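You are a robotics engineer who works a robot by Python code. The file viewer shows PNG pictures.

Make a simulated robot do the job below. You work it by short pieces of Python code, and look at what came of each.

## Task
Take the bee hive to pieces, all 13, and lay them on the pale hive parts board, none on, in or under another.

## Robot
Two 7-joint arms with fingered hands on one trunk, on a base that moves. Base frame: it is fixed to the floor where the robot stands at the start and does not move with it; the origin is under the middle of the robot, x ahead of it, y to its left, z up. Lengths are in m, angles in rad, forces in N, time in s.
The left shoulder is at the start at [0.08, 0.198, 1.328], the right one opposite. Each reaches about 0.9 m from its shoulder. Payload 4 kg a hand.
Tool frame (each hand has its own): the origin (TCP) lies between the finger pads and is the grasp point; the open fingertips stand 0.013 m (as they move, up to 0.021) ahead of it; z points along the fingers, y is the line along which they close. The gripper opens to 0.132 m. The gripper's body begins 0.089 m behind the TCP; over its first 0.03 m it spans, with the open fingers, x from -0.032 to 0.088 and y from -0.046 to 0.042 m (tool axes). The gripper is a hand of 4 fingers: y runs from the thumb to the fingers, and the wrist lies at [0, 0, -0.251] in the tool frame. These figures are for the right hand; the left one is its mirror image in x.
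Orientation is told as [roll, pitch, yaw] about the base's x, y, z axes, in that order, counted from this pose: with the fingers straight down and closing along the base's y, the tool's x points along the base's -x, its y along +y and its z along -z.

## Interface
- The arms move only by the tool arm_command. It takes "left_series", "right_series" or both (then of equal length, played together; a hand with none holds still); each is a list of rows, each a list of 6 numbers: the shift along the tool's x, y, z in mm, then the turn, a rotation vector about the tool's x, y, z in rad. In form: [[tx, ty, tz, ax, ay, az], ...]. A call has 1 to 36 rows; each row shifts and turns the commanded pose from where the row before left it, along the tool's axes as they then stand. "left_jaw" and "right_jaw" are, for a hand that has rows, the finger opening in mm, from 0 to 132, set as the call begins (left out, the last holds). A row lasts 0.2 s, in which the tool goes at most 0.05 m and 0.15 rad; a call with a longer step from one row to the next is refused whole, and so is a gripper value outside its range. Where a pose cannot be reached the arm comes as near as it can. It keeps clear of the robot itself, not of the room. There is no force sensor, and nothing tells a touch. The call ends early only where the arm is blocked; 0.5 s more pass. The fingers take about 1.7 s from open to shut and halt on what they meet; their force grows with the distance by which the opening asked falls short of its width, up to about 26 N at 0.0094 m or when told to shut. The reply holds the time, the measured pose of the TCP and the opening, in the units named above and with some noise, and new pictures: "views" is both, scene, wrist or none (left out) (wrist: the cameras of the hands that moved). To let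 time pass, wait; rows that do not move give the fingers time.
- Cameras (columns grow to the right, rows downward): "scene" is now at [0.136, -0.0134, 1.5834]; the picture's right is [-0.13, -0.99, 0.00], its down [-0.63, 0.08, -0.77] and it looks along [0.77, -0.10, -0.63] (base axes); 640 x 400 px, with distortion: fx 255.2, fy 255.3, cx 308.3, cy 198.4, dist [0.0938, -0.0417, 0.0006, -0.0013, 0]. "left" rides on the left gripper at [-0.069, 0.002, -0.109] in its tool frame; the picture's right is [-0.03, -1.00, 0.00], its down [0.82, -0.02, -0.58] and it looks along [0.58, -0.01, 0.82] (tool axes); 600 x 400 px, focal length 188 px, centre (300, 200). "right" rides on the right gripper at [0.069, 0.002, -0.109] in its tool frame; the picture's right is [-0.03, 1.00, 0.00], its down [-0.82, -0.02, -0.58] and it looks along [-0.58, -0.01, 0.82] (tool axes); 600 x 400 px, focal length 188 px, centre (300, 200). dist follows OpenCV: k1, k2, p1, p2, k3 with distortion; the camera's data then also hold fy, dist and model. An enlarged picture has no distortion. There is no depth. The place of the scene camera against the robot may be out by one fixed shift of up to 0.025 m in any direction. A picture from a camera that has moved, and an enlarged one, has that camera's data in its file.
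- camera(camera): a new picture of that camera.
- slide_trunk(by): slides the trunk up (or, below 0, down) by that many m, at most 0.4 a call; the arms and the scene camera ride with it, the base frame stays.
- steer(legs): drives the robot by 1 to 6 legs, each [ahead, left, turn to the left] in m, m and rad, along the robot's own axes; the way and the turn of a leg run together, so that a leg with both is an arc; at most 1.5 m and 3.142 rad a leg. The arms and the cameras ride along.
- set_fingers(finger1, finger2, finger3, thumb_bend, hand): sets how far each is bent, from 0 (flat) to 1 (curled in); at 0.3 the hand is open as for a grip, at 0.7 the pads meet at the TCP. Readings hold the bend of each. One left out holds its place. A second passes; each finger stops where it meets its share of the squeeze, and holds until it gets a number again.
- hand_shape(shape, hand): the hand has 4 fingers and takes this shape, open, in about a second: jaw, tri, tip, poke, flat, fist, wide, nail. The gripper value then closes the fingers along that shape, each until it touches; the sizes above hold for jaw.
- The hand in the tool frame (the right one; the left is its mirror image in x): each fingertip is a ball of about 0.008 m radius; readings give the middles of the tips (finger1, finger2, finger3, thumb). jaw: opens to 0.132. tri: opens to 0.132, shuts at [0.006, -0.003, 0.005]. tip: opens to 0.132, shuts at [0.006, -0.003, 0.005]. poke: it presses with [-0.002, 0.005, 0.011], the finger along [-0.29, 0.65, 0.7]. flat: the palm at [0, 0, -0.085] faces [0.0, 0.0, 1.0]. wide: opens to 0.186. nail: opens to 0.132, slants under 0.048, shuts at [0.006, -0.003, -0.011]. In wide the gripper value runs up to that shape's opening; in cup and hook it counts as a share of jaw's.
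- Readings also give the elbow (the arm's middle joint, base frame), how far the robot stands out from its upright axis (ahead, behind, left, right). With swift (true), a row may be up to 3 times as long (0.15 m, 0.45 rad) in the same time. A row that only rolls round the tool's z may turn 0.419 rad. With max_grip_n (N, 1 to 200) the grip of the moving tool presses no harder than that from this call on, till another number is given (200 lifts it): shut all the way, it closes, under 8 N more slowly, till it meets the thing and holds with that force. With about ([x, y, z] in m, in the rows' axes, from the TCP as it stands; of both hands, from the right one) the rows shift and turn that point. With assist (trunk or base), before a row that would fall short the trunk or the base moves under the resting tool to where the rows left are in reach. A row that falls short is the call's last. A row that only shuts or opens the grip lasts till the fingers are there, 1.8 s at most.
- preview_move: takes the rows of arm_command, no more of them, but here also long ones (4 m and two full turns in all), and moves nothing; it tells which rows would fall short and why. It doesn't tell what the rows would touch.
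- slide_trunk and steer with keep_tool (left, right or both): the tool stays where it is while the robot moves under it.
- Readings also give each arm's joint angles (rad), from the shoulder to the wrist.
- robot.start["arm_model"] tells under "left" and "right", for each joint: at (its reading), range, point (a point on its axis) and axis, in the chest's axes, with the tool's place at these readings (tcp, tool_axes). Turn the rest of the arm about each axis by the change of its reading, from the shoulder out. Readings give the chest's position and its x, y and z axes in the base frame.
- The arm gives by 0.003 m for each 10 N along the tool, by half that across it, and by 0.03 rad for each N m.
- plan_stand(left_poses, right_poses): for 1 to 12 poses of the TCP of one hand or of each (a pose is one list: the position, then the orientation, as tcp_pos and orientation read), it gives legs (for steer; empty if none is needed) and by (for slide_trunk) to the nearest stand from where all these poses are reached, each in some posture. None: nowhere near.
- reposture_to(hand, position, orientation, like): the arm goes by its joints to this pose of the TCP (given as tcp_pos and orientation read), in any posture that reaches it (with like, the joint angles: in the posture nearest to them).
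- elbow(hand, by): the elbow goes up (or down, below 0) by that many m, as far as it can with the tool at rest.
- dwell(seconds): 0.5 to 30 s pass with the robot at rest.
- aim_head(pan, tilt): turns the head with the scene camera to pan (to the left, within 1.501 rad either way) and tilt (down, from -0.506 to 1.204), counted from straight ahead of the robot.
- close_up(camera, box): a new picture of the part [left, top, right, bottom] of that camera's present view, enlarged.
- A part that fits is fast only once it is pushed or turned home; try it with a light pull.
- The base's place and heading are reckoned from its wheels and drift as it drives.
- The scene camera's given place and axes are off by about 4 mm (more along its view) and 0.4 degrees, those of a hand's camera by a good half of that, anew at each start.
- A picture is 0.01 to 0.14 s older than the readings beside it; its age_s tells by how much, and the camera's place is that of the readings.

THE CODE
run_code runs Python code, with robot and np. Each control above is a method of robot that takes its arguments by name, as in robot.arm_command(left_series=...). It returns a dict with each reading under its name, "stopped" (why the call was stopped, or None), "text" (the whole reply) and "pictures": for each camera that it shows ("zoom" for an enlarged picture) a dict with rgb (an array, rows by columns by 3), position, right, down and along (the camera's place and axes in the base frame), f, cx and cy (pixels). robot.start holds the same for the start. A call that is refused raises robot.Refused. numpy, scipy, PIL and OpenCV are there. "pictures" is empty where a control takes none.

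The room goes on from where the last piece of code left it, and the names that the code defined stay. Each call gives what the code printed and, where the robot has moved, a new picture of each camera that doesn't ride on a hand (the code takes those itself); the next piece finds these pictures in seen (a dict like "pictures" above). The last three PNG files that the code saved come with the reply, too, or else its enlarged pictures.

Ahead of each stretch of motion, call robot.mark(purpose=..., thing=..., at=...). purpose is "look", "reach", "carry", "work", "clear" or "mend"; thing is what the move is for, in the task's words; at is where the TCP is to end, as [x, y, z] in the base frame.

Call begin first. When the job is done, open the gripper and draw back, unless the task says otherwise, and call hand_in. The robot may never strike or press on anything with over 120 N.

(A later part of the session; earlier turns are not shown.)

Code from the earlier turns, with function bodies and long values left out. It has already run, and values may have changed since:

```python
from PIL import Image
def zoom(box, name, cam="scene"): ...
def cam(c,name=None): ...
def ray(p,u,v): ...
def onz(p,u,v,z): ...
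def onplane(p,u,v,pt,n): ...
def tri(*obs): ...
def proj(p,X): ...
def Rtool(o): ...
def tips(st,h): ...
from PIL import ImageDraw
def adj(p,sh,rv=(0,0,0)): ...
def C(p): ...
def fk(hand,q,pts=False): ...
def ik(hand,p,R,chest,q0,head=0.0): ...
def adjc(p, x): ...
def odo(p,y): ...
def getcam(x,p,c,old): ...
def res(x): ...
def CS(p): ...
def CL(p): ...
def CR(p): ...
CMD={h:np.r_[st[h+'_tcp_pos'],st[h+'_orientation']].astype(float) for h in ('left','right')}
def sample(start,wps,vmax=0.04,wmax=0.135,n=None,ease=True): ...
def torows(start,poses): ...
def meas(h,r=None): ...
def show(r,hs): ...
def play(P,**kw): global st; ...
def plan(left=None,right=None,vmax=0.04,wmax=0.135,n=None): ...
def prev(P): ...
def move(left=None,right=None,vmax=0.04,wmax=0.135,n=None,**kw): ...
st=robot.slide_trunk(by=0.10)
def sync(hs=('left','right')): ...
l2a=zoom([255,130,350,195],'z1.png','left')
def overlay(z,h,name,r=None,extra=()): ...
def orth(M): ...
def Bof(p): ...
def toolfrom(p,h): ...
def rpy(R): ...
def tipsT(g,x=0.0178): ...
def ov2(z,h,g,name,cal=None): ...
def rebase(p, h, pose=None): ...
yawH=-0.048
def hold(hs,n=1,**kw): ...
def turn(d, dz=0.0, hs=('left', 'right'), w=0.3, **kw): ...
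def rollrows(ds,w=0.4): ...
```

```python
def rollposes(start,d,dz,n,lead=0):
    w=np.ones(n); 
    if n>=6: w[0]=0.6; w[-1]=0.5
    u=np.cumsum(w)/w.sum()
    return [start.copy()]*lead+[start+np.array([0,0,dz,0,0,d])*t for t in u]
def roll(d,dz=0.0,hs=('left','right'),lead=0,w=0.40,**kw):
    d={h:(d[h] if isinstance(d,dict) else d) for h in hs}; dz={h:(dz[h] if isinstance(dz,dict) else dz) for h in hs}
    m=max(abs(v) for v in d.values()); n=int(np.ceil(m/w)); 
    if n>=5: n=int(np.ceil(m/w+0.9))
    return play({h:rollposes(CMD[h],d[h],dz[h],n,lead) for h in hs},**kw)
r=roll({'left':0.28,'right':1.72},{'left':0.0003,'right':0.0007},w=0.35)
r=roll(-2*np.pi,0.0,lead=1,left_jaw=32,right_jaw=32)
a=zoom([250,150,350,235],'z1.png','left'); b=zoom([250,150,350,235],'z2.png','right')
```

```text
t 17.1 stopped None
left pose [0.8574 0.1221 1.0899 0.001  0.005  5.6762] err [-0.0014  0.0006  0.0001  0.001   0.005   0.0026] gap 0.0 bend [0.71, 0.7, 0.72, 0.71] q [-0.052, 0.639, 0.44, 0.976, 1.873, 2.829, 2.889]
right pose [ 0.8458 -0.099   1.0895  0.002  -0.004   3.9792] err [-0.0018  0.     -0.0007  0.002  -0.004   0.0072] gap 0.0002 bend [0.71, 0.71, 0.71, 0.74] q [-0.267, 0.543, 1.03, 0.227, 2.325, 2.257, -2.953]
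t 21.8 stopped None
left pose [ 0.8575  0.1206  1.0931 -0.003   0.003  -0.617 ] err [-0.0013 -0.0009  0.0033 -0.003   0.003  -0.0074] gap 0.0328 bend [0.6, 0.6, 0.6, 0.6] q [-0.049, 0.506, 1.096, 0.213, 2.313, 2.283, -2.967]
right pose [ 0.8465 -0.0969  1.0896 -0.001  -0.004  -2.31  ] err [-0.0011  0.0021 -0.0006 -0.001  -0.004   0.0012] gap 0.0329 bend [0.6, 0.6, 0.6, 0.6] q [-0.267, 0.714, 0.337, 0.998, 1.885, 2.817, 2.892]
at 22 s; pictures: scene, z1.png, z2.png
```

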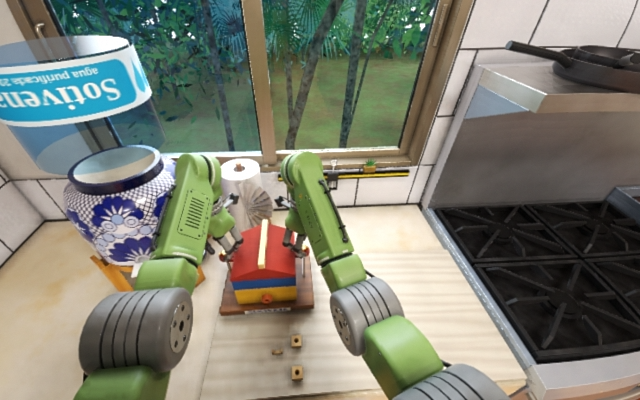

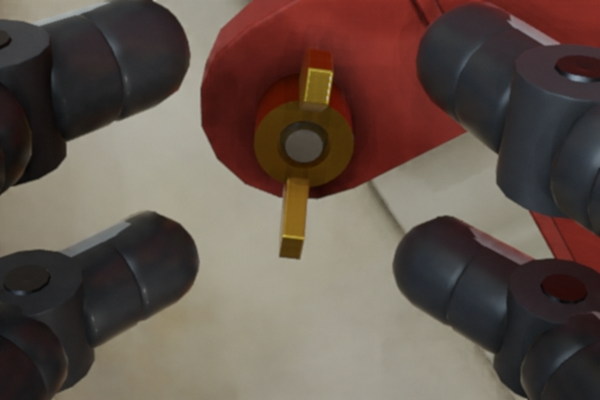

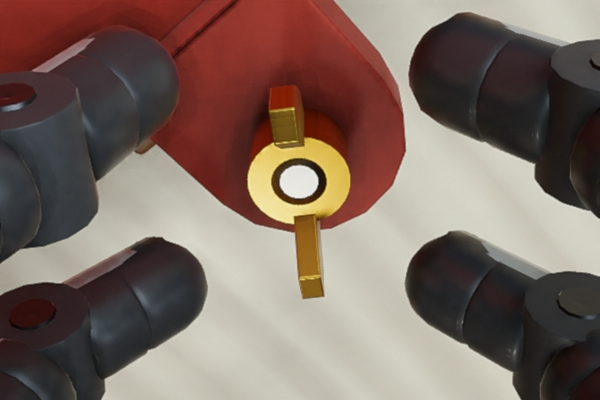

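```python
r=roll(2*np.pi,{'left':0.0018,'right':0.0025},lead=1,left_jaw=0,right_jaw=0,max_grip_n=14)
a=zoom([270,165,330,205],'z1.png','left'); b=zoom([270,168,330,208],'z2.png','right')
print(st['left_fingertips'],st['right_fingertips'])
```

```text
t 27.0 stopped None
left pose [ 0.8571  0.1203  1.0929 -0.002   0.005   5.6802] err [-0.0017 -0.0012  0.0013 -0.002   0.005   0.0066] gap 0.0032 bend [0.72, 0.7, 0.71, 0.68] q [-0.051, 0.637, 0.452, 0.953, 1.901, 2.801, 2.92]
right pose [ 0.8473 -0.0987  1.0918  0.001  -0.001   3.9742] err [-0.0003  0.0003 -0.0009  0.001  -0.001   0.0022] gap 0.0 bend [0.71, 0.7, 0.71, 0.71] q [-0.265, 0.538, 1.002, 0.271, 2.316, 2.272, -2.96]
[[-0.0179, 0.0048, 0.0048], [0.017, 0.0077, 0.0039], [0.0176, -0.0054, 0.005], [-0.0191, -0.0086, 0.0047]] [[0.0182, 0.004, 0.0047], [-0.0181, 0.0087, 0.0047], [-0.0177, -0.005, 0.0038], [0.0191, -0.0054, 0.0041]]
at 27 s; pictures: scene, z1.png, z2.png
```

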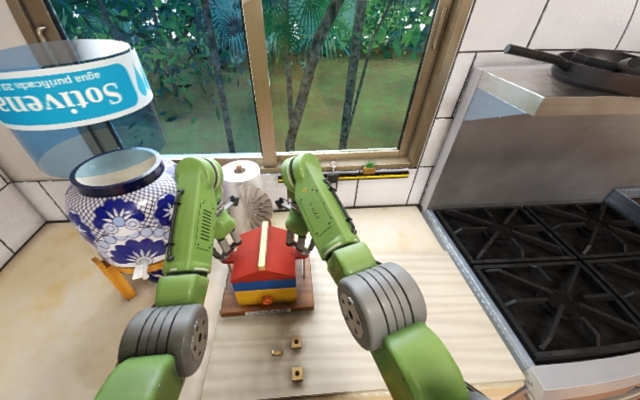

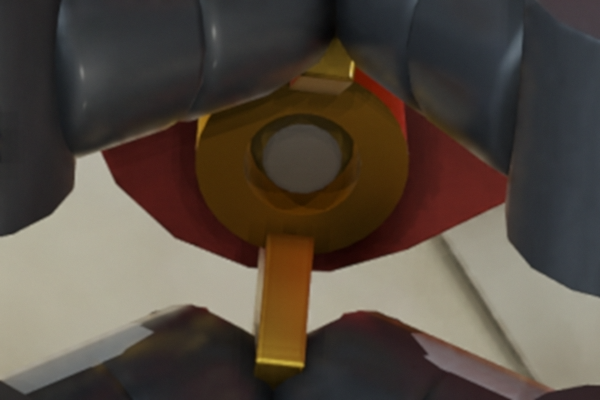

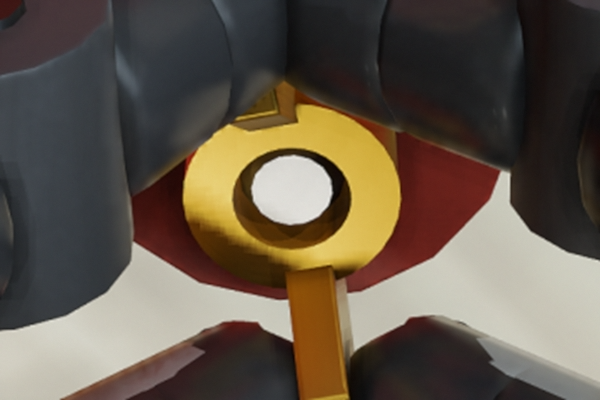

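```python
def cycle(drop=0.0,rise=0.00125,hs=('left','right'),save=None):
    r=roll(-2*np.pi,drop,hs=hs,lead=1,**{h+'_jaw':32 for h in hs})
    if r['stopped']: return False
    if save:
        for h in hs: save.append(robot.close_up(camera=h,box=[250,150,350,235])['pictures']['zoom']['rgb'])
    r=roll(2*np.pi,rise,hs=hs,lead=1,**{h+'_jaw':0 for h in hs})
    return not r['stopped']
ims=[np.zeros((400,600,3),'uint8')]
for i in range(3):
    if not cycle(drop=-0.0015 if i==0 else 0.0,save=ims): break
ims=ims[1:]
Image.fromarray(np.vstack([np.hstack(ims[0::2]),np.hstack(ims[1::2])])).resize((1350,600)).save('z3.png')
a=zoom([270,165,330,205],'z1.png','left'); b=zoom([270,168,330,208],'z2.png','right')
```

```text
t 32.5 stopped None
left pose [ 0.8582  0.1216  1.0918 -0.003   0.001  -0.614 ] err [-0.0006  0.0001  0.0017 -0.003   0.001  -0.0044] gap 0.0324 bend [0.6, 0.6, 0.6, 0.6] q [-0.051, 0.501, 1.08, 0.22, 2.325, 2.264, -2.951]
right pose [ 0.8477 -0.0978  1.0916  0.     -0.004  -2.306 ] err [ 0.0001  0.0012  0.0004  0.     -0.004   0.0052] gap 0.033 bend [0.6, 0.6, 0.6, 0.6] q [-0.267, 0.74, 0.264, 1.049, 1.874, 2.829, 2.88]
t 38.2 stopped None
left pose [ 0.8593  0.1225  1.0921 -0.005   0.      5.6732] err [ 0.0005  0.001   0.0008 -0.005   0.     -0.0004] gap 0.0007 bend [0.73, 0.69, 0.72, 0.69] q [-0.049, 0.653, 0.396, 1.002, 1.894, 2.813, 2.899]
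right pose [ 0.8485 -0.0991  1.0921  0.005   0.002   3.9752] err [ 0.0009 -0.0001 -0.0003  0.005   0.002   0.0032] gap 0.0025 bend [0.72, 0.7, 0.71, 0.69] q [-0.265, 0.529, 1.012, 0.271, 2.32, 2.265, -2.958]
t 43.1 stopped None
left pose [ 0.858   0.1221  1.094   0.001   0.     -0.609 ] err [-0.0008  0.0006  0.0027  0.001   0.      0.0006] gap 0.0322 bend [0.6, 0.6, 0.6, 0.6] q [-0.051, 0.494, 1.075, 0.234, 2.325, 2.258, -2.943]
right pose [ 0.8463 -0.0967  1.095  -0.003  -0.001  -2.31  ] err [-0.0013  0.0023  0.0026 -0.003  -0.001   0.0012] gap 0.0321 bend [0.6, 0.6, 0.6, 0.6] q [-0.267, 0.754, 0.222, 1.077, 1.876, 2.827, 2.882]
t 48.3 stopped None
left pose [ 0.8579  0.1212  1.0948 -0.002   0.002   5.6742] err [-0.0009 -0.0003  0.0022 -0.002   0.002   0.0006] gap 0.0 bend [0.72, 0.71, 0.72, 0.7] q [-0.051, 0.656, 0.393, 1.0, 1.892, 2.813, 2.902]
right pose [ 0.8474 -0.0974  1.0949 -0.001   0.      3.9732] err [-0.0002  0.0016  0.0012 -0.001   0.      0.0012] gap 0.0 bend [0.72, 0.7, 0.71, 0.72] q [-0.267, 0.536, 1.025, 0.239, 2.33, 2.253, -2.946]
t 53.3 stopped None
left pose [ 0.8568  0.1222  1.0945 -0.002   0.003  -0.611 ] err [-0.002   0.0007  0.0019 -0.002   0.003  -0.0014] gap 0.0321 bend [0.6, 0.61, 0.6, 0.6] q [-0.051, 0.497, 1.042, 0.283, 2.302, 2.3, -2.974]
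right pose [ 0.8472 -0.0972  1.0949 -0.001   0.001  -2.309 ] err [-0.0004  0.0018  0.0012 -0.001   0.001   0.0022] gap 0.0334 bend [0.6, 0.6, 0.61, 0.6] q [-0.265, 0.731, 0.272, 1.045, 1.895, 2.81, 2.901]
t 59.0 stopped None
left pose [ 0.8584  0.1227  1.0951 -0.004   0.      5.6742] err [-0.0004  0.0012  0.0013 -0.004   0.      0.0006] gap 0.0002 bend [0.71, 0.72, 0.71, 0.7] q [-0.049, 0.639, 0.466, 0.944, 1.892, 2.813, 2.904]
right pose [ 0.8476 -0.0983  1.0973  0.003  -0.004   3.9712] err [ 0.      0.0007  0.0024  0.003  -0.004  -0.0008] gap 0.0 bend [0.71, 0.71, 0.7, 0.7] q [-0.269, 0.553, 1.038, 0.213, 2.318, 2.267, -2.953]
at 59 s; pictures: scene, z3.png, z1.png, z2.png
```

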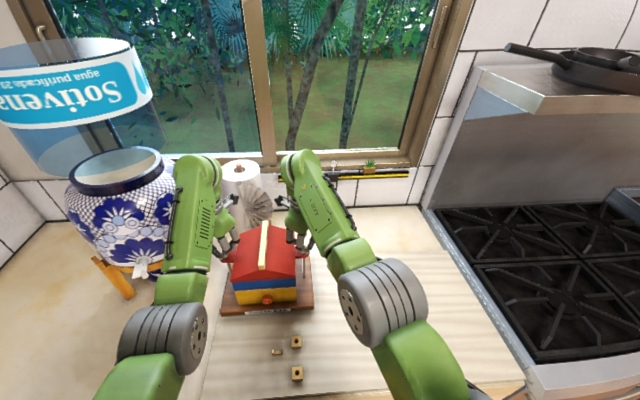

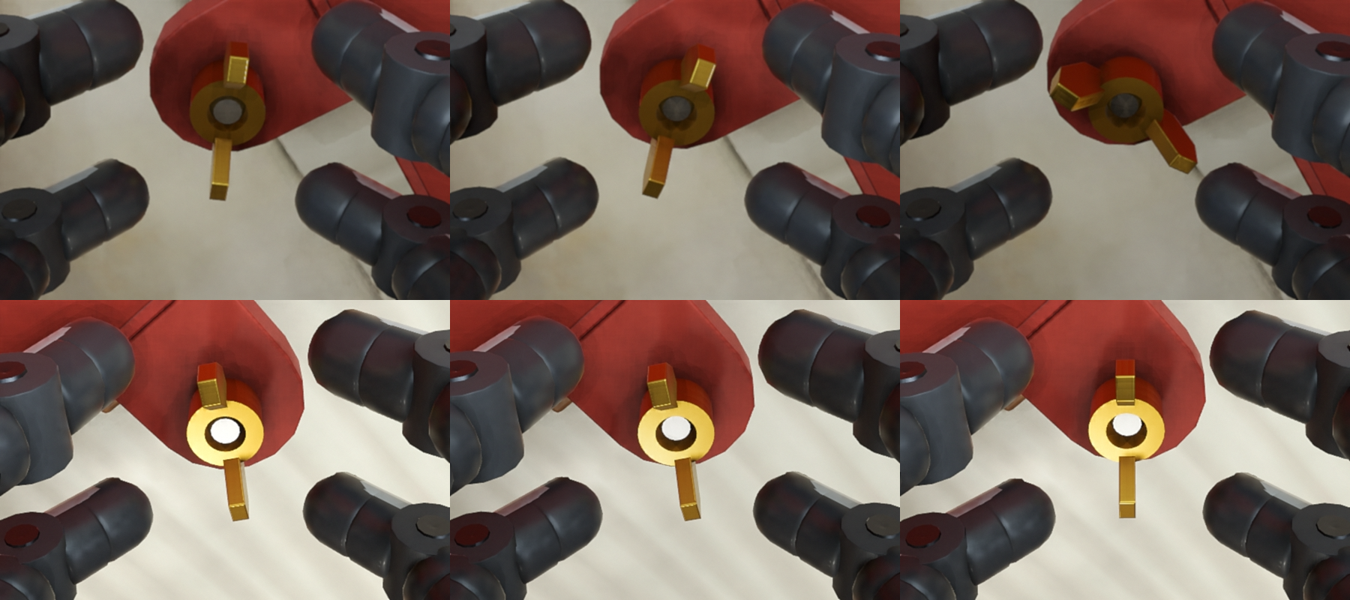

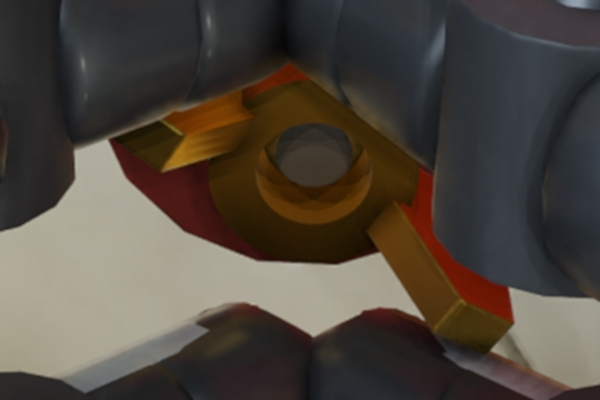

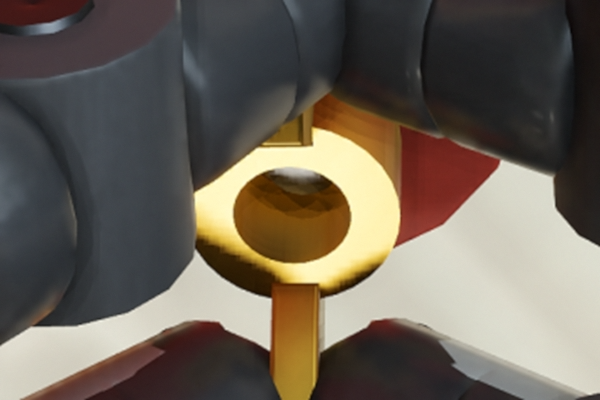

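```python
a=zoom([205,238,253,268],'z1.png'); b=zoom([280,238,328,268],'z2.png')
Image.fromarray(np.hstack([ims[3],ims[5]])[50:320]).save('z3.png')
print(st['left_fingertips'],st['right_fingertips'])
```

```text
[[-0.0186, 0.0063, 0.0053], [0.0181, 0.0037, 0.0047], [0.0185, -0.0055, 0.0037], [-0.0194, -0.0037, 0.0049]] [[0.0178, 0.0072, 0.0042], [-0.0186, 0.0059, 0.0045], [-0.0177, -0.008, 0.0041], [0.0197, -0.001, 0.0041]]
at 59 s; pictures: z1.png, z2.png, z3.png
```

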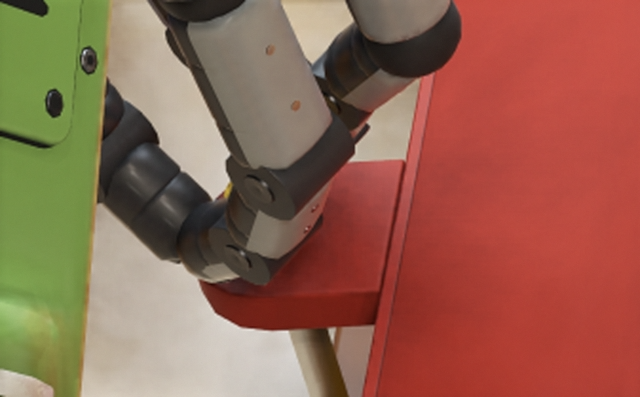

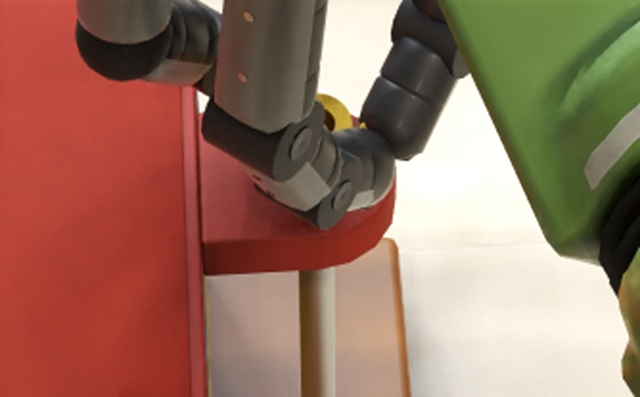

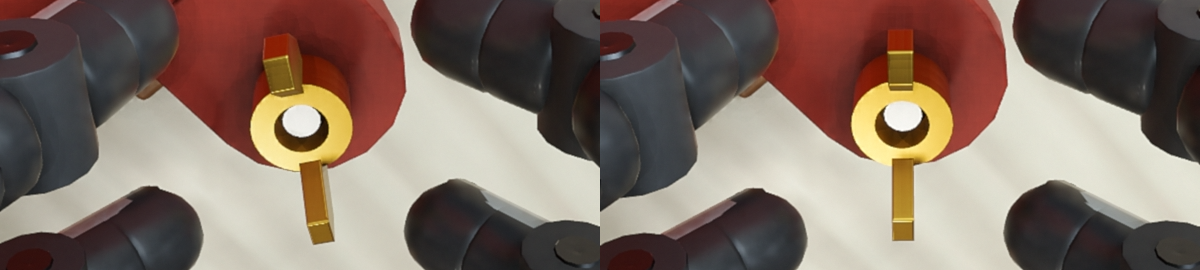

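```python
a=zoom([270,165,330,205],'z1.png','left'); q=rebase(a,'left')
for zz in (1.084,1.086):
    c=onz(q,314,174,zz); w1=onz(q,472,328,zz+0.0078); w2=onz(q,148,140,zz+0.0078)
    print(c,w1,w2,np.linalg.norm(w1-w2),(w1+w2)/2,np.arctan2(*(w2-w1)[1::-1]),CMD['left'][5]-2*np.pi)
print(CMD)
```

```text
[0.8584 0.1205 1.084 ] [0.845  0.1156 1.0918] [0.8707 0.1261 1.0918] 0.027849613652351685 [0.8579 0.1208 1.0918] 0.38919442320624925 -0.6095926535897931
[0.8594 0.1199 1.086 ] [0.8463 0.115  1.0938] [0.8716 0.1254 1.0938] 0.02735868833140239 [0.8589 0.1202 1.0938] 0.3891944232062492 -0.6095926535897931
{'left': array([0.8588, 0.1215, 1.0938, 0.    , 0.    , 5.6736]), 'right': array([ 0.8476, -0.099 ,  1.0949,  0.    ,  0.    ,  3.972 ])}
at 59 s; pictures: z1.png
```

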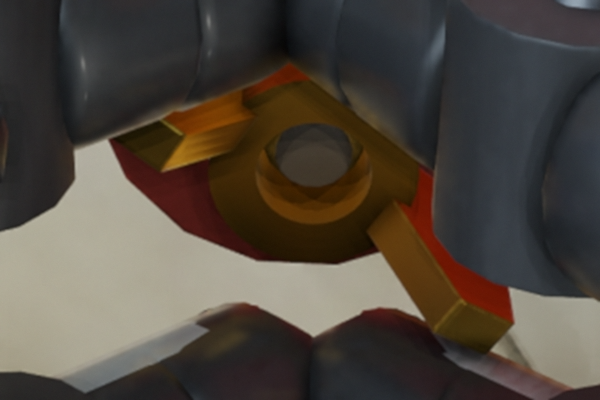

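```python
yw=0.39
axL=np.array([0.8586,0.1210]); offL=np.array([0.003,0,0])
tgt=np.r_[axL-(Rtool([0,0,yw])@offL)[:2],1.0922,0,0,yw]
n=15; w=np.ones(n); w[0]=0.6; w[-1]=0.5; u=np.cumsum(w)/w.sum()
PL=[CMD['left'].copy()]+[CMD['left']+(tgt-CMD['left'])*t for t in u]
PR=[CMD['right']+np.array([0,0,0.001*min(i,4),0,0,0]) for i in range(n+1)]
r=play({'left':PL,'right':PR},left_jaw=32)
a=zoom([250,150,350,235],'z1.png','left'); b=zoom([250,150,350,235],'z2.png','right'); c=zoom([280,232,328,268],'z3.png')
print(st['right_fingertips'])
```

```text
t 63.3 stopped None
left pose [ 0.8606  0.1223  1.0943 -0.001   0.001   0.388 ] err [-0.0008  0.0002  0.0021 -0.001   0.001  -0.002 ] gap 0.032 bend [0.61, 0.61, 0.61, 0.6] q [-0.049, 0.513, 1.037, 0.279, 2.295, 2.307, -1.979]
right pose [ 0.8469 -0.0983  1.1023  0.003  -0.004   3.9692] err [-0.0007  0.0007  0.0034  0.003  -0.004  -0.0028] gap 0.0 bend [0.71, 0.71, 0.7, 0.7] q [-0.267, 0.555, 1.023, 0.246, 2.297, 2.3, -2.974]
[[0.0178, 0.0072, 0.0042], [-0.0186, 0.0059, 0.0045], [-0.0177, -0.008, 0.0041], [0.0197, -0.001, 0.0041]]
at 63 s; pictures: scene, z1.png, z2.png, z3.png
```

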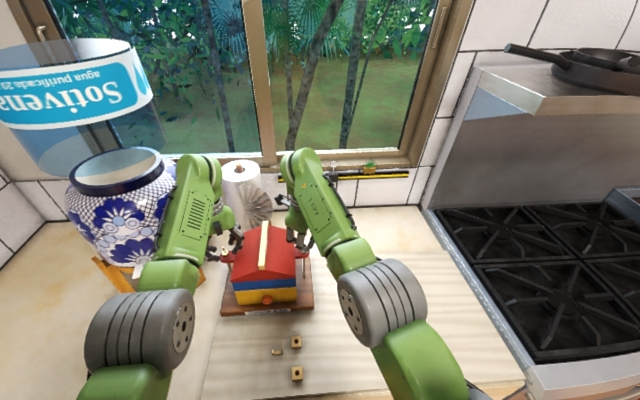

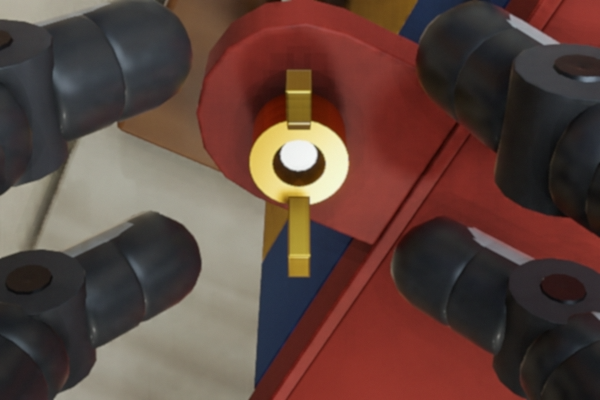

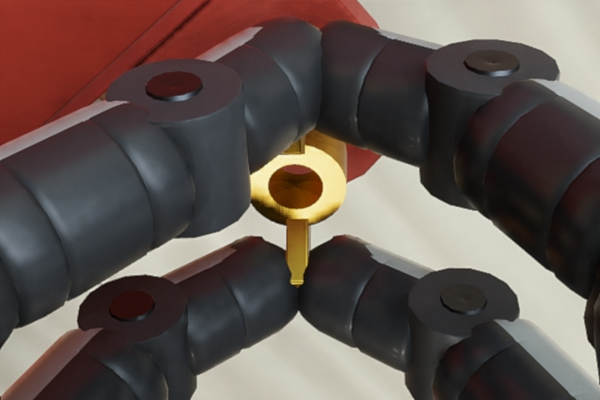

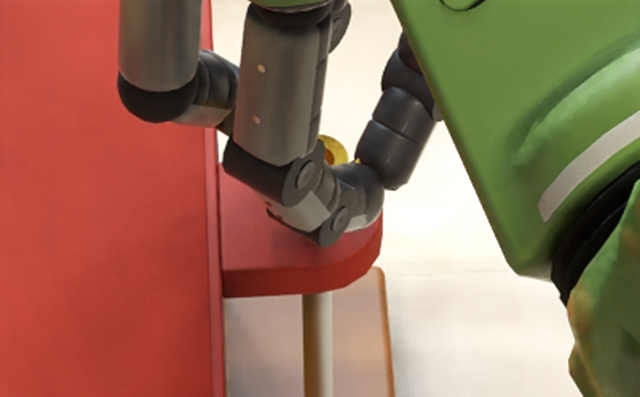

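```python
robot.mark(purpose="carry",thing="right wing nut of the bee hive",at=[0.591,-0.112,0.945])
def about_poses(h,ax,off,yaw1,dz,n,lead=1):
    w=np.ones(n); w[0]=0.6; w[-1]=0.5; u=np.cumsum(w)/w.sum(); s0=CMD[h].copy(); out=[s0.copy()]*lead
    for t in u:
        y=s0[5]+(yaw1-s0[5])*t; out.append(np.r_[ax-(Rtool([0,0,y])@off)[:2],s0[2]+dz*t,0,0,y])
    return out
PL=about_poses('left',axL,offL,5.66,0.0015,19)
yR2=np.pi+yawH
PR=[CMD['right'].copy()]+list(sample(CMD['right'],[[0.8476,-0.099,1.115,0,0,3.97],[0.80,-0.125,1.115,0,0,3.8],[0.70,-0.135,1.06,0,0,3.45],[0.60,-0.115,0.98,0,0,yR2],[0.591,-0.112,0.945,0,0,yR2]],n=19))
P={'left':PL,'right':PR}
print(np.array(PR)); r=prev(P)
if 'fall short' not in r['text']:
    r=play(P,left_jaw=0)
    a=zoom([250,150,350,235],'z1.png','left'); b=zoom([200,110,400,245],'z2.png','right')
    print(st['left_fingertips'],st['right_fingertips'])
```

```text
[[ 0.8476 -0.099   1.0989  0.      0.      3.972 ]
 [ 0.8476 -0.099   1.1108  0.      0.      3.9712]
 [ 0.8349 -0.1076  1.115   0.      0.      3.923 ]
 [ 0.818  -0.1177  1.115   0.      0.      3.8634]
 [ 0.7999 -0.125   1.115   0.      0.      3.7996]
 [ 0.7811 -0.1282  1.1117  0.      0.      3.7334]
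 [ 0.7633 -0.1307  1.1038  0.      0.      3.6712]
 [ 0.7466 -0.1326  1.0935  0.      0.      3.6131]
 [ 0.7306 -0.1339  1.0821  0.      0.      3.5574]
 [ 0.7148 -0.1347  1.0704  0.      0.      3.5021]
 [ 0.6987 -0.135   1.0591  0.      0.      3.4453]
 [ 0.682  -0.1339  1.0487  0.      0.      3.3827]
 [ 0.6653 -0.1315  1.0387  0.      0.      3.3166]
 [ 0.6488 -0.1282  1.0284  0.      0.      3.2508]
 [ 0.633  -0.1244  1.0173  0.      0.      3.189 ]
 [ 0.6183 -0.1204  1.0049  0.      0.      3.1362]
 [ 0.6057 -0.1167  0.9902  0.      0.      3.1007]
 [ 0.5972 -0.1142  0.9727  0.      0.      3.0936]
 [ 0.5924 -0.1126  0.9537  0.      0.      3.0936]
 [ 0.591  -0.112   0.945   0.      0.      3.0936]]
every row is in reach
left fingertips at the last pose, as now bent (base frame): [[0.889, 0.128, 1.091], [0.859, 0.149, 1.091], [0.831, 0.11, 1.091], [0.861, 0.089, 1.091]]
right fingertips at the last pose, as now bent (base frame): [[0.608, -0.119, 0.943], [0.572, -0.116, 0.943], [0.572, -0.102, 0.942], [0.61, -0.111, 0.943]]
t 68.8 stopped None
left pose [ 0.8597  0.1186  1.0964 -0.004   0.003   5.6622] err [-0.0013 -0.0006  0.0027 -0.004   0.003   0.0022] gap 0.0003 bend [0.72, 0.7, 0.71, 0.7] q [-0.054, 0.642, 0.536, 0.869, 1.897, 2.808, 2.899]
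right pose [ 0.5899 -0.1121  0.9474  0.002  -0.004   3.097 ] err [-0.0011 -0.0001  0.0024  0.002  -0.004   0.0034] gap 0.0 bend [0.71, 0.72, 0.72, 0.7] q [-0.44, -0.705, 1.276, 1.257, 2.29, 2.314, -1.937]
[[-0.0185, 0.0038, 0.004], [0.0174, 0.008, 0.0042], [0.0186, -0.006, 0.0051], [-0.0184, -0.0037, 0.0044]] [[0.0178, 0.0072, 0.0042], [-0.0178, 0.0035, 0.0031], [-0.0184, -0.005, 0.0031], [0.0185, -0.0016, 0.0039]]
at 69 s; pictures: scene, z1.png, z2.png
```

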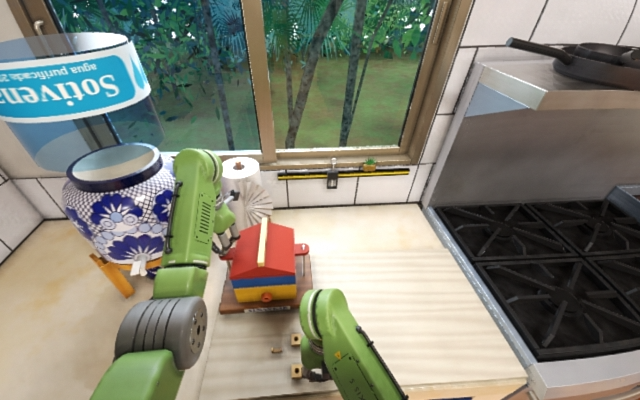

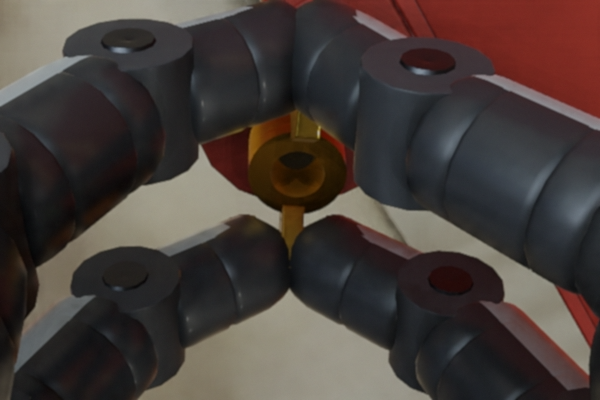

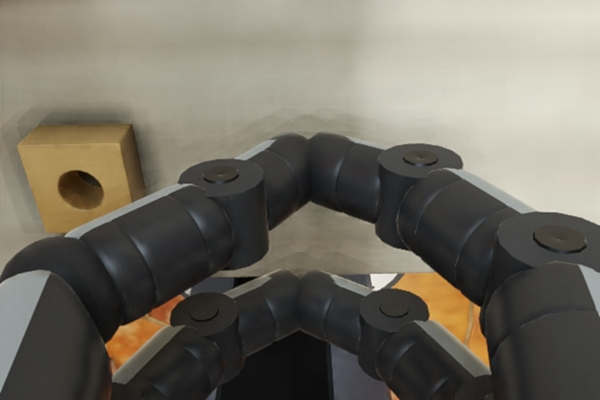

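```python
a=zoom([260,225,380,320],'z1.png'); b=zoom([200,290,440,400],'z2.png'); R3=cam('right','r.png')
```

```text
at 69 s; pictures: z1.png, z2.png, r.png
```

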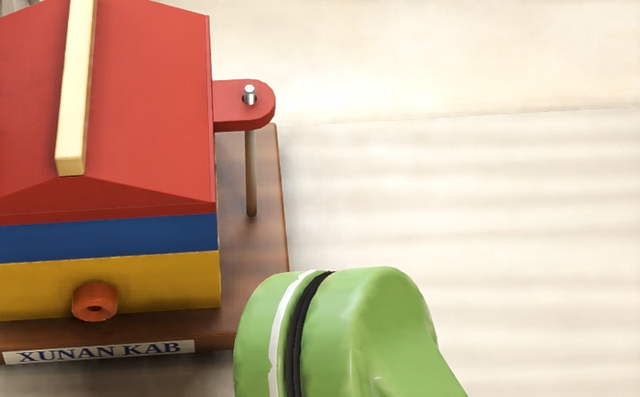

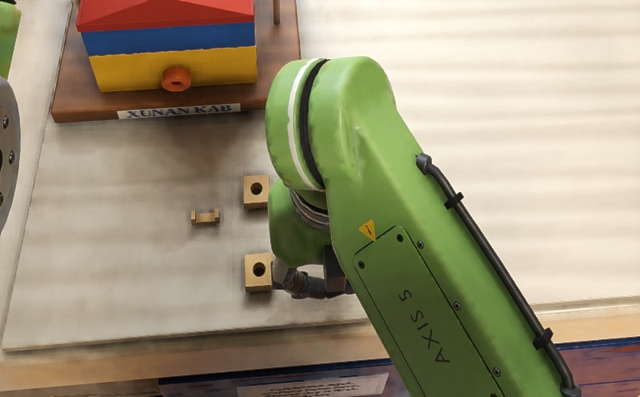

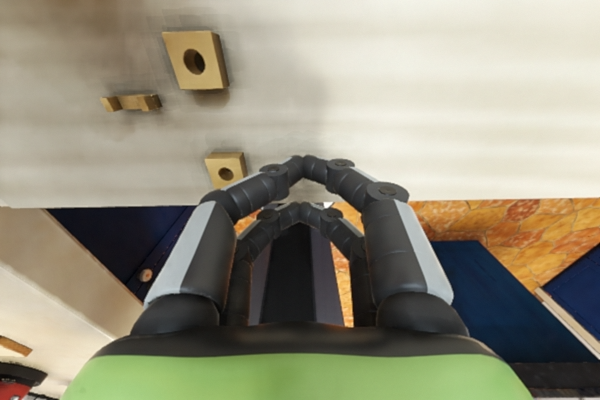

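```python
L3=cam('left','l.png'); a=zoom([300,195,560,400],'z1.png'); b=zoom([20,215,260,400],'z2.png')
```

```text
at 69 s; pictures: l.png, z1.png, z2.png
```

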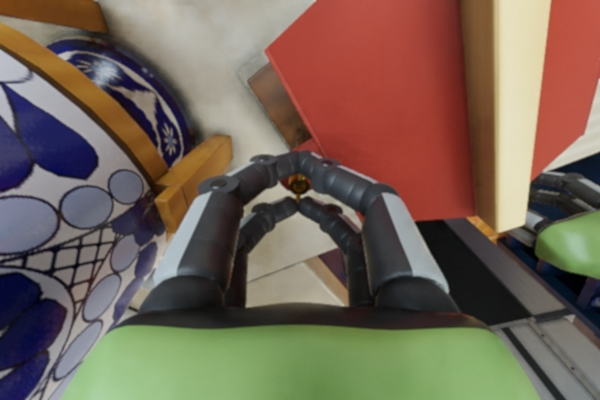

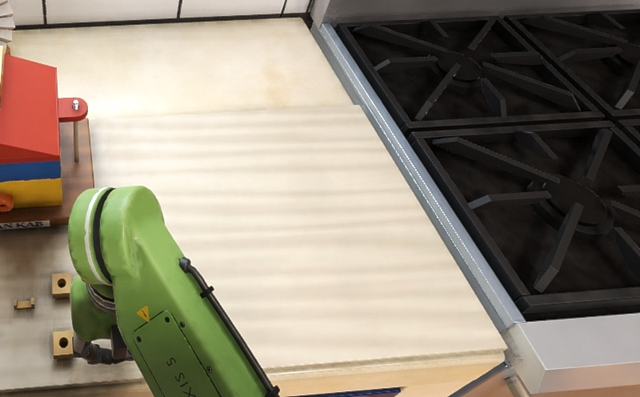

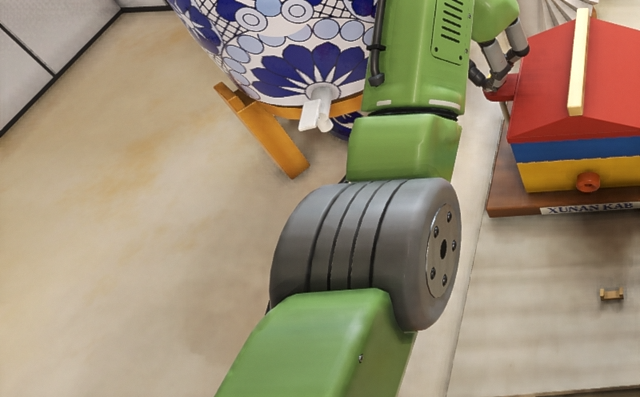

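```python
robot.mark(purpose="mend",thing="right wing nut that slipped",at=[0.66,-0.29,1.04])
r=move(right=[[0.61,-0.17,1.01,0,0,2.75],[0.66,-0.29,1.04,0,0,2.1]],right_jaw=36)
a=zoom([260,270,400,400],'z1.png'); R3=cam('right','r.png')
```

```text
t 71.2 stopped None
right pose [ 0.6579 -0.29    1.0427  0.001   0.001   2.101 ] err [-0.0021  0.      0.0027  0.001   0.001   0.001 ] gap 0.0368 bend [0.59, 0.59, 0.59, 0.59] q [0.12, -0.593, 1.534, 1.056, 2.033, 2.651, -1.758]
at 71 s; pictures: scene, z1.png, r.png
```

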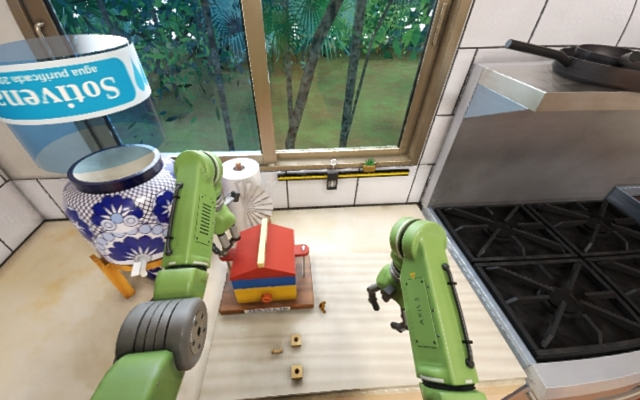

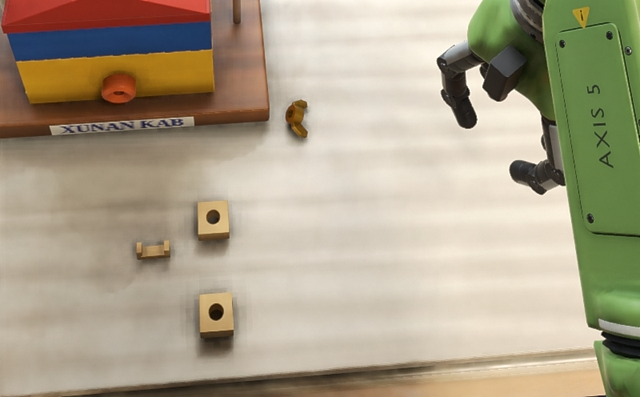

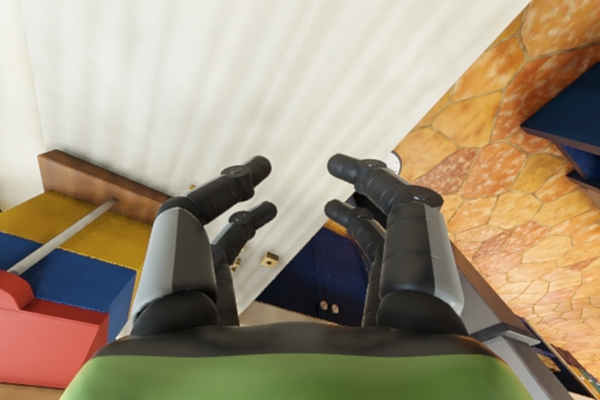

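```python
robot.mark(purpose="reach",thing="left wing nut of the bee hive",at=[0.844,0.131,1.085])
yw=CMD['left'][5]; offL=np.array([-0.018,0,0])
p1=np.r_[axL-(Rtool([0,0,yw])@offL)[:2],1.0855,0,0,yw]
PL=[CMD['left'].copy()]+list(sample(CMD['left'],[p1],vmax=0.01))
r=play({'left':PL},left_jaw=30)
a=zoom([255,130,345,200],'z1.png','left'); b=zoom([205,238,253,268],'z2.png')
q=rebase(a,'left'); R_=Rtool(CMD['left'][3:])
for zt in (0.0,0.002,0.004): print(zt,proj(q,CMD['left'][:3]+R_@[-0.018,0,zt]))
print(q['f'],[proj(q,CMD['left'][:3]+R_@t) for t in tipsT(0.030)])
```

```text
t 73.2 stopped None
left pose [ 0.8423  0.1309  1.0883 -0.004   0.003   5.6572] err [-0.0017 -0.0006  0.0028 -0.004   0.003  -0.0028] gap 0.0298 bend [0.61, 0.61, 0.61, 0.61] q [-0.033, 0.525, 0.628, 0.904, 1.864, 2.845, 2.841]
0.0 [304.4699 205.9515]
0.002 [304.3574 198.4225]
0.004 [304.2479 191.0915]
1074.4 [array([126.7237, 429.8985]), array([106.1826, 184.5515]), array([500.8408, 193.6095]), array([465.8013, 436.3329])]
at 73 s; pictures: scene, z1.png, z2.png
```

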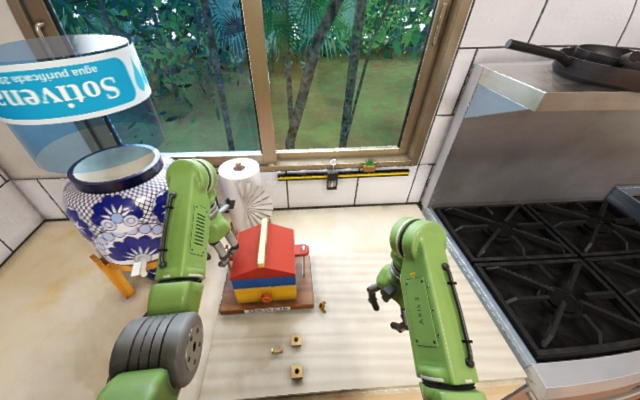

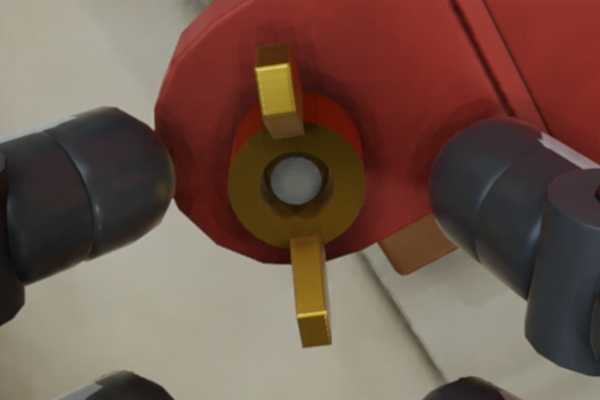

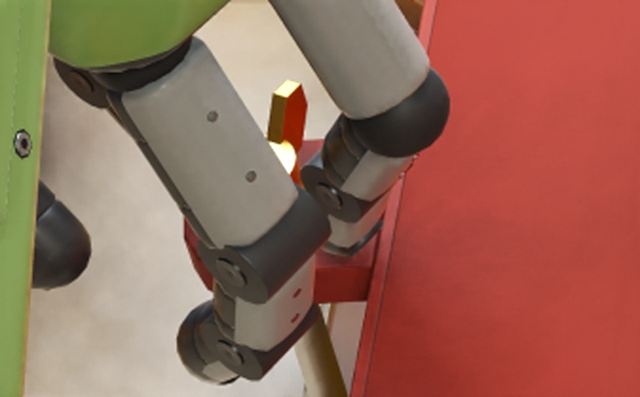

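```python
r=play({'left':[CMD['left']+np.array([0,0,-0.0035,0,0,0])]},left_jaw=24)
robot.mark(purpose="carry",thing="left wing nut of the bee hive",at=[0.60,0.11,0.926])
PL=[CMD['left'].copy()]+[CMD['left']+np.array([0,0,dz,0,0,0]) for dz in (0.003,0.008,0.014,0.02)]
r=play({'left':PL},left_jaw=0,max_grip_n=10)
a=zoom([255,130,345,200],'z1.png','left'); b=zoom([205,232,253,268],'z2.png'); print(st['left_fingertips'])
```

```text
t 73.9 stopped None
left pose [ 0.8439  0.1314  1.0838 -0.003   0.002   5.6552] err [-0.0001 -0.0001  0.0018 -0.003   0.002  -0.0048] gap 0.0258 bend [0.64, 0.64, 0.64, 0.62] q [-0.033, 0.532, 0.606, 0.915, 1.874, 2.833, 2.85]
t 75.4 stopped None
left pose [ 0.8415  0.1298  1.1041 -0.003   0.002   5.6552] err [-0.0025 -0.0017  0.0021 -0.003   0.002  -0.0048] gap 0.0056 bend [0.67, 0.7, 0.7, 0.67] q [-0.033, 0.517, 0.724, 0.826, 1.824, 2.885, 2.801]
[[-0.0183, 0.0133, 0.0048], [0.0172, 0.007, 0.0057], [0.018, -0.007, 0.0055], [-0.0177, -0.0133, 0.0054]]
at 75 s; pictures: scene, z1.png, z2.png
```

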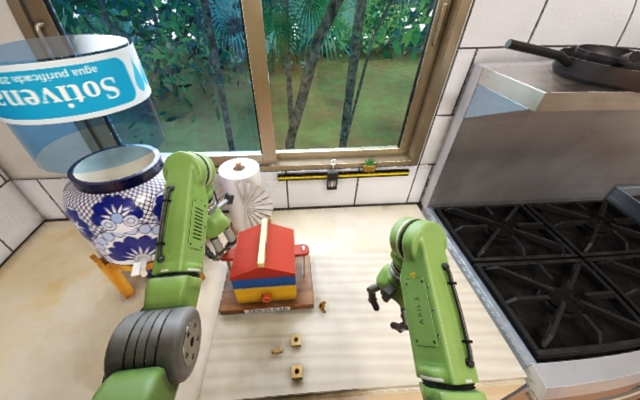

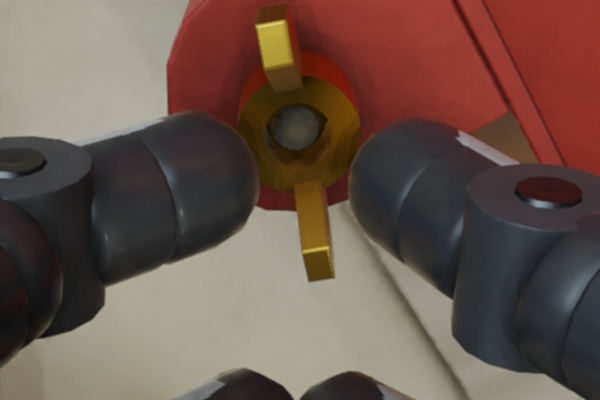

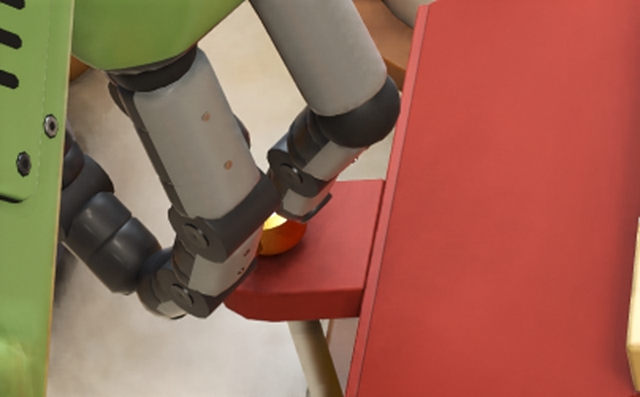

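```python
b=zoom([218,246,238,259],'z2.png'); a=zoom([280,135,320,165],'z1.png','left')
q=CS(b); print({k:v for k,v in b.items() if k!='rgb'})
im=Image.fromarray(b['rgb']); d=ImageDraw.Draw(im)
for zz,col in ((1.0708,(0,255,0)),(1.0738,(0,255,255)),(1.0768,(255,255,0))):
    d.line([tuple(proj(q,[0.8568+0.0078*np.cos(t),0.1228+0.0078*np.sin(t),zz])) for t in np.linspace(2.2,5.2,30)],fill=col)
im.save('z2.png')
Image.fromarray(np.hstack([(255*(ims[k][60:260,200:400]/255.)**0.6).astype('uint8') for k in (0,2,4)])).resize((1200,400),Image.LANCZOS).save('z3.png')
```

```text
{'position': array([ 0.3601, -0.062 ,  1.6659]), 'right': array([-0.1251, -0.9921,  0.0001]), 'down': array([-0.6304,  0.0794, -0.7722]), 'along': array([ 0.7661, -0.0967, -0.6354]), 'f': 3802.6, 'cx': 1499.4, 'cy': -596.6, 'age_s': 0.049}
at 75 s; pictures: z1.png, z2.png, z3.png
```

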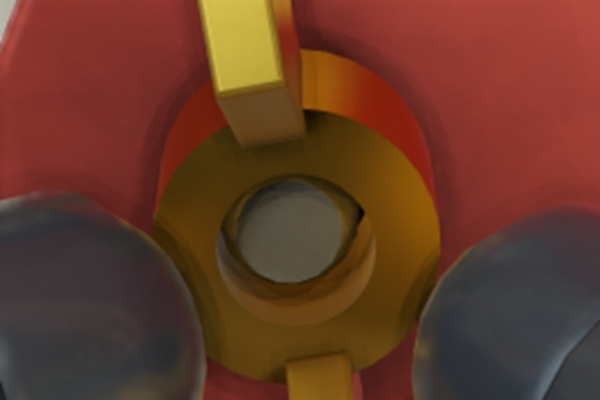

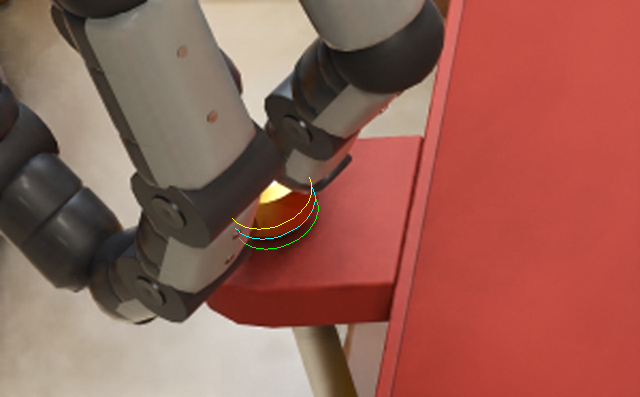

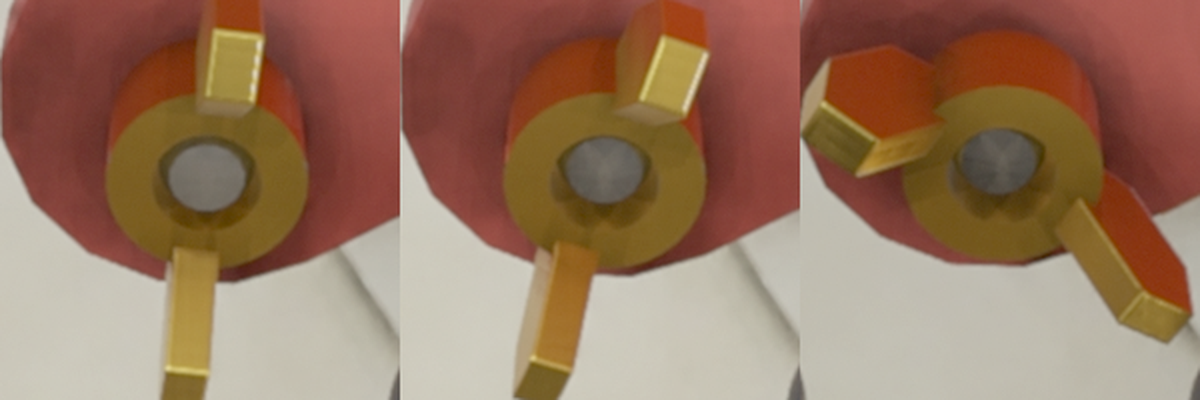

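```python
q=rebase(a,'left')
for zz in (1.080,1.082,1.084):
    c=onz(q,297.5,247,zz); print(zz,c, 'boss dia',np.linalg.norm(onz(q,155,247,zz)-onz(q,440,247,zz)))
q0=rebase(l2a,'left',np.array([0.8577,0.123,1.125,0,0,np.pi/2-0.052]))
print('first dia',[np.linalg.norm(onz(q0,241,208,zz)-onz(q0,350,208,zz)) for zz in (1.078,1.080)])
print(CMD['left'])
```

```text
1.08 [0.8588 0.1216 1.08  ] boss dia 0.015809727570700066
1.082 [0.8594 0.1212 1.082 ] boss dia 0.015572713741230029
1.084 [0.8601 0.1207 1.084 ] boss dia 0.015335699911760032
first dia [np.float64(0.01608597732799492), np.float64(0.01588288134676179)]
[0.844  0.1315 1.102  0.     0.     5.66  ]
at 75 s; pictures: none, as the robot has not moved
```

```python
robot.mark(purpose="mend",thing="left wing nut of the bee hive",at=[0.845,0.132,1.083])
axL=np.array([0.859,0.1214]); yw=5.58
p1=np.r_[axL-(Rtool([0,0,yw])@offL)[:2],1.0815,0,0,yw]
r=play({'left':list(sample(CMD['left'],[p1],vmax=0.008))},left_jaw=26)
r=hold(['left'],3,left_jaw=0,max_grip_n=16)
a=zoom([255,130,345,200],'z1.png','left'); print(st['left_fingertips'])
```

```text
t 77.2 stopped None
left pose [ 0.8442  0.1326  1.0842 -0.004   0.001   5.5812] err [-0.0011 -0.0004  0.0027 -0.004   0.001   0.0012] gap 0.0251 bend [0.62, 0.62, 0.62, 0.62] q [-0.028, 0.531, 0.613, 0.904, 1.899, 2.808, 2.793]
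t 78.5 stopped None
left pose [ 0.8443  0.1328  1.0842 -0.004   0.001   5.5802] err [-0.001  -0.0002  0.0027 -0.004   0.001   0.0002] gap 0.0082 bend [0.64, 0.7, 0.71, 0.66] q [-0.028, 0.534, 0.609, 0.904, 1.901, 2.806, 2.794]
[[-0.0187, 0.0172, 0.005], [0.0188, 0.0066, 0.0051], [0.0174, -0.0059, 0.0057], [-0.0179, -0.0136, 0.0044]]
at 79 s; pictures: scene, z1.png
```

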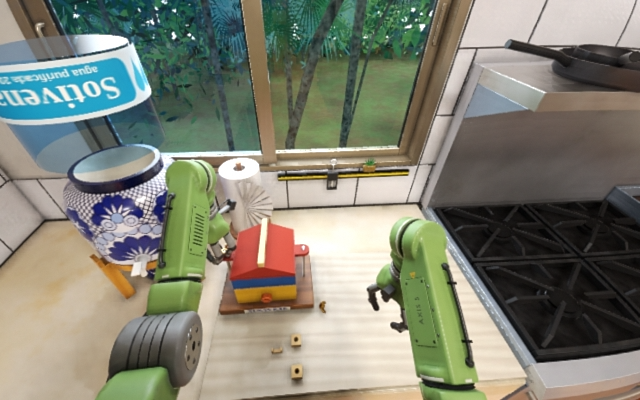

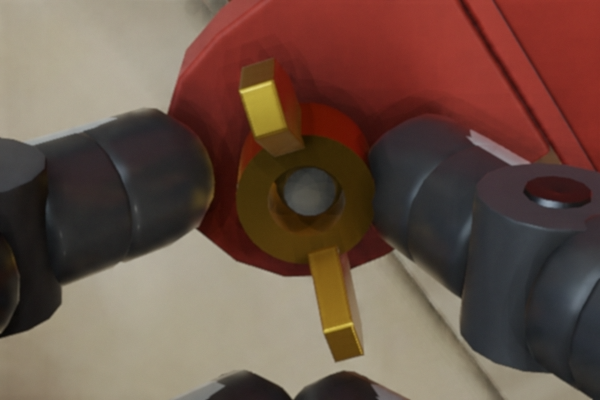

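```python
r=play({'left':[CMD['left']+np.array([0,0,0.002,0,0,0])]*3},left_jaw=0)
a=zoom([255,130,345,200],'z1.png','left'); print(st['left_fingertips'])
```

```text
t 79.3 stopped None
left pose [ 0.8439  0.1326  1.0846 -0.004   0.003   5.5802] err [-0.0014 -0.0004  0.0011 -0.004   0.003   0.0002] gap 0.0086 bend [0.68, 0.71, 0.72, 0.66] q [-0.028, 0.534, 0.616, 0.897, 1.894, 2.812, 2.787]
[[-0.0185, 0.0122, 0.0037], [0.0178, 0.0058, 0.0039], [0.0185, -0.0053, 0.0039], [-0.0181, -0.0131, 0.0047]]
at 79 s; pictures: scene, z1.png
```

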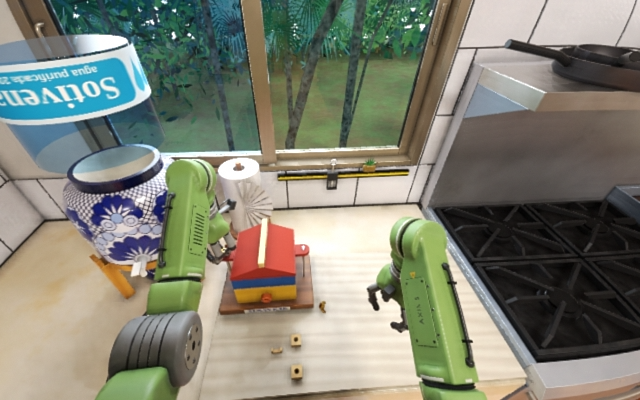

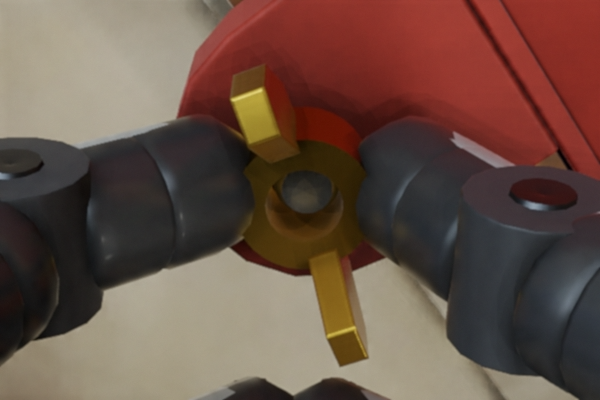

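```python
robot.mark(purpose="carry",thing="left wing nut of the bee hive",at=[0.60,0.11,0.929])
PL=about_poses('left',axL,offL,5.70,0.015,6,lead=0)
r=play({'left':PL})
a=zoom([255,130,345,200],'z1.png','left'); b=zoom([205,232,253,268],'z2.png'); print(st['left_fingertips'])
```

```text
t 80.8 stopped None
left pose [0.8431 0.1319 1.1004 0.     0.002  5.7002] err [-0.0009  0.0006  0.0019  0.      0.002   0.0002] gap 0.0085 bend [0.68, 0.71, 0.72, 0.66] q [-0.031, 0.524, 0.686, 0.859, 1.822, 2.885, 2.843]
[[-0.0185, 0.0122, 0.0037], [0.0178, 0.0058, 0.0039], [0.0185, -0.0053, 0.0039], [-0.0176, -0.0124, 0.0057]]
at 81 s; pictures: scene, z1.png, z2.png
```

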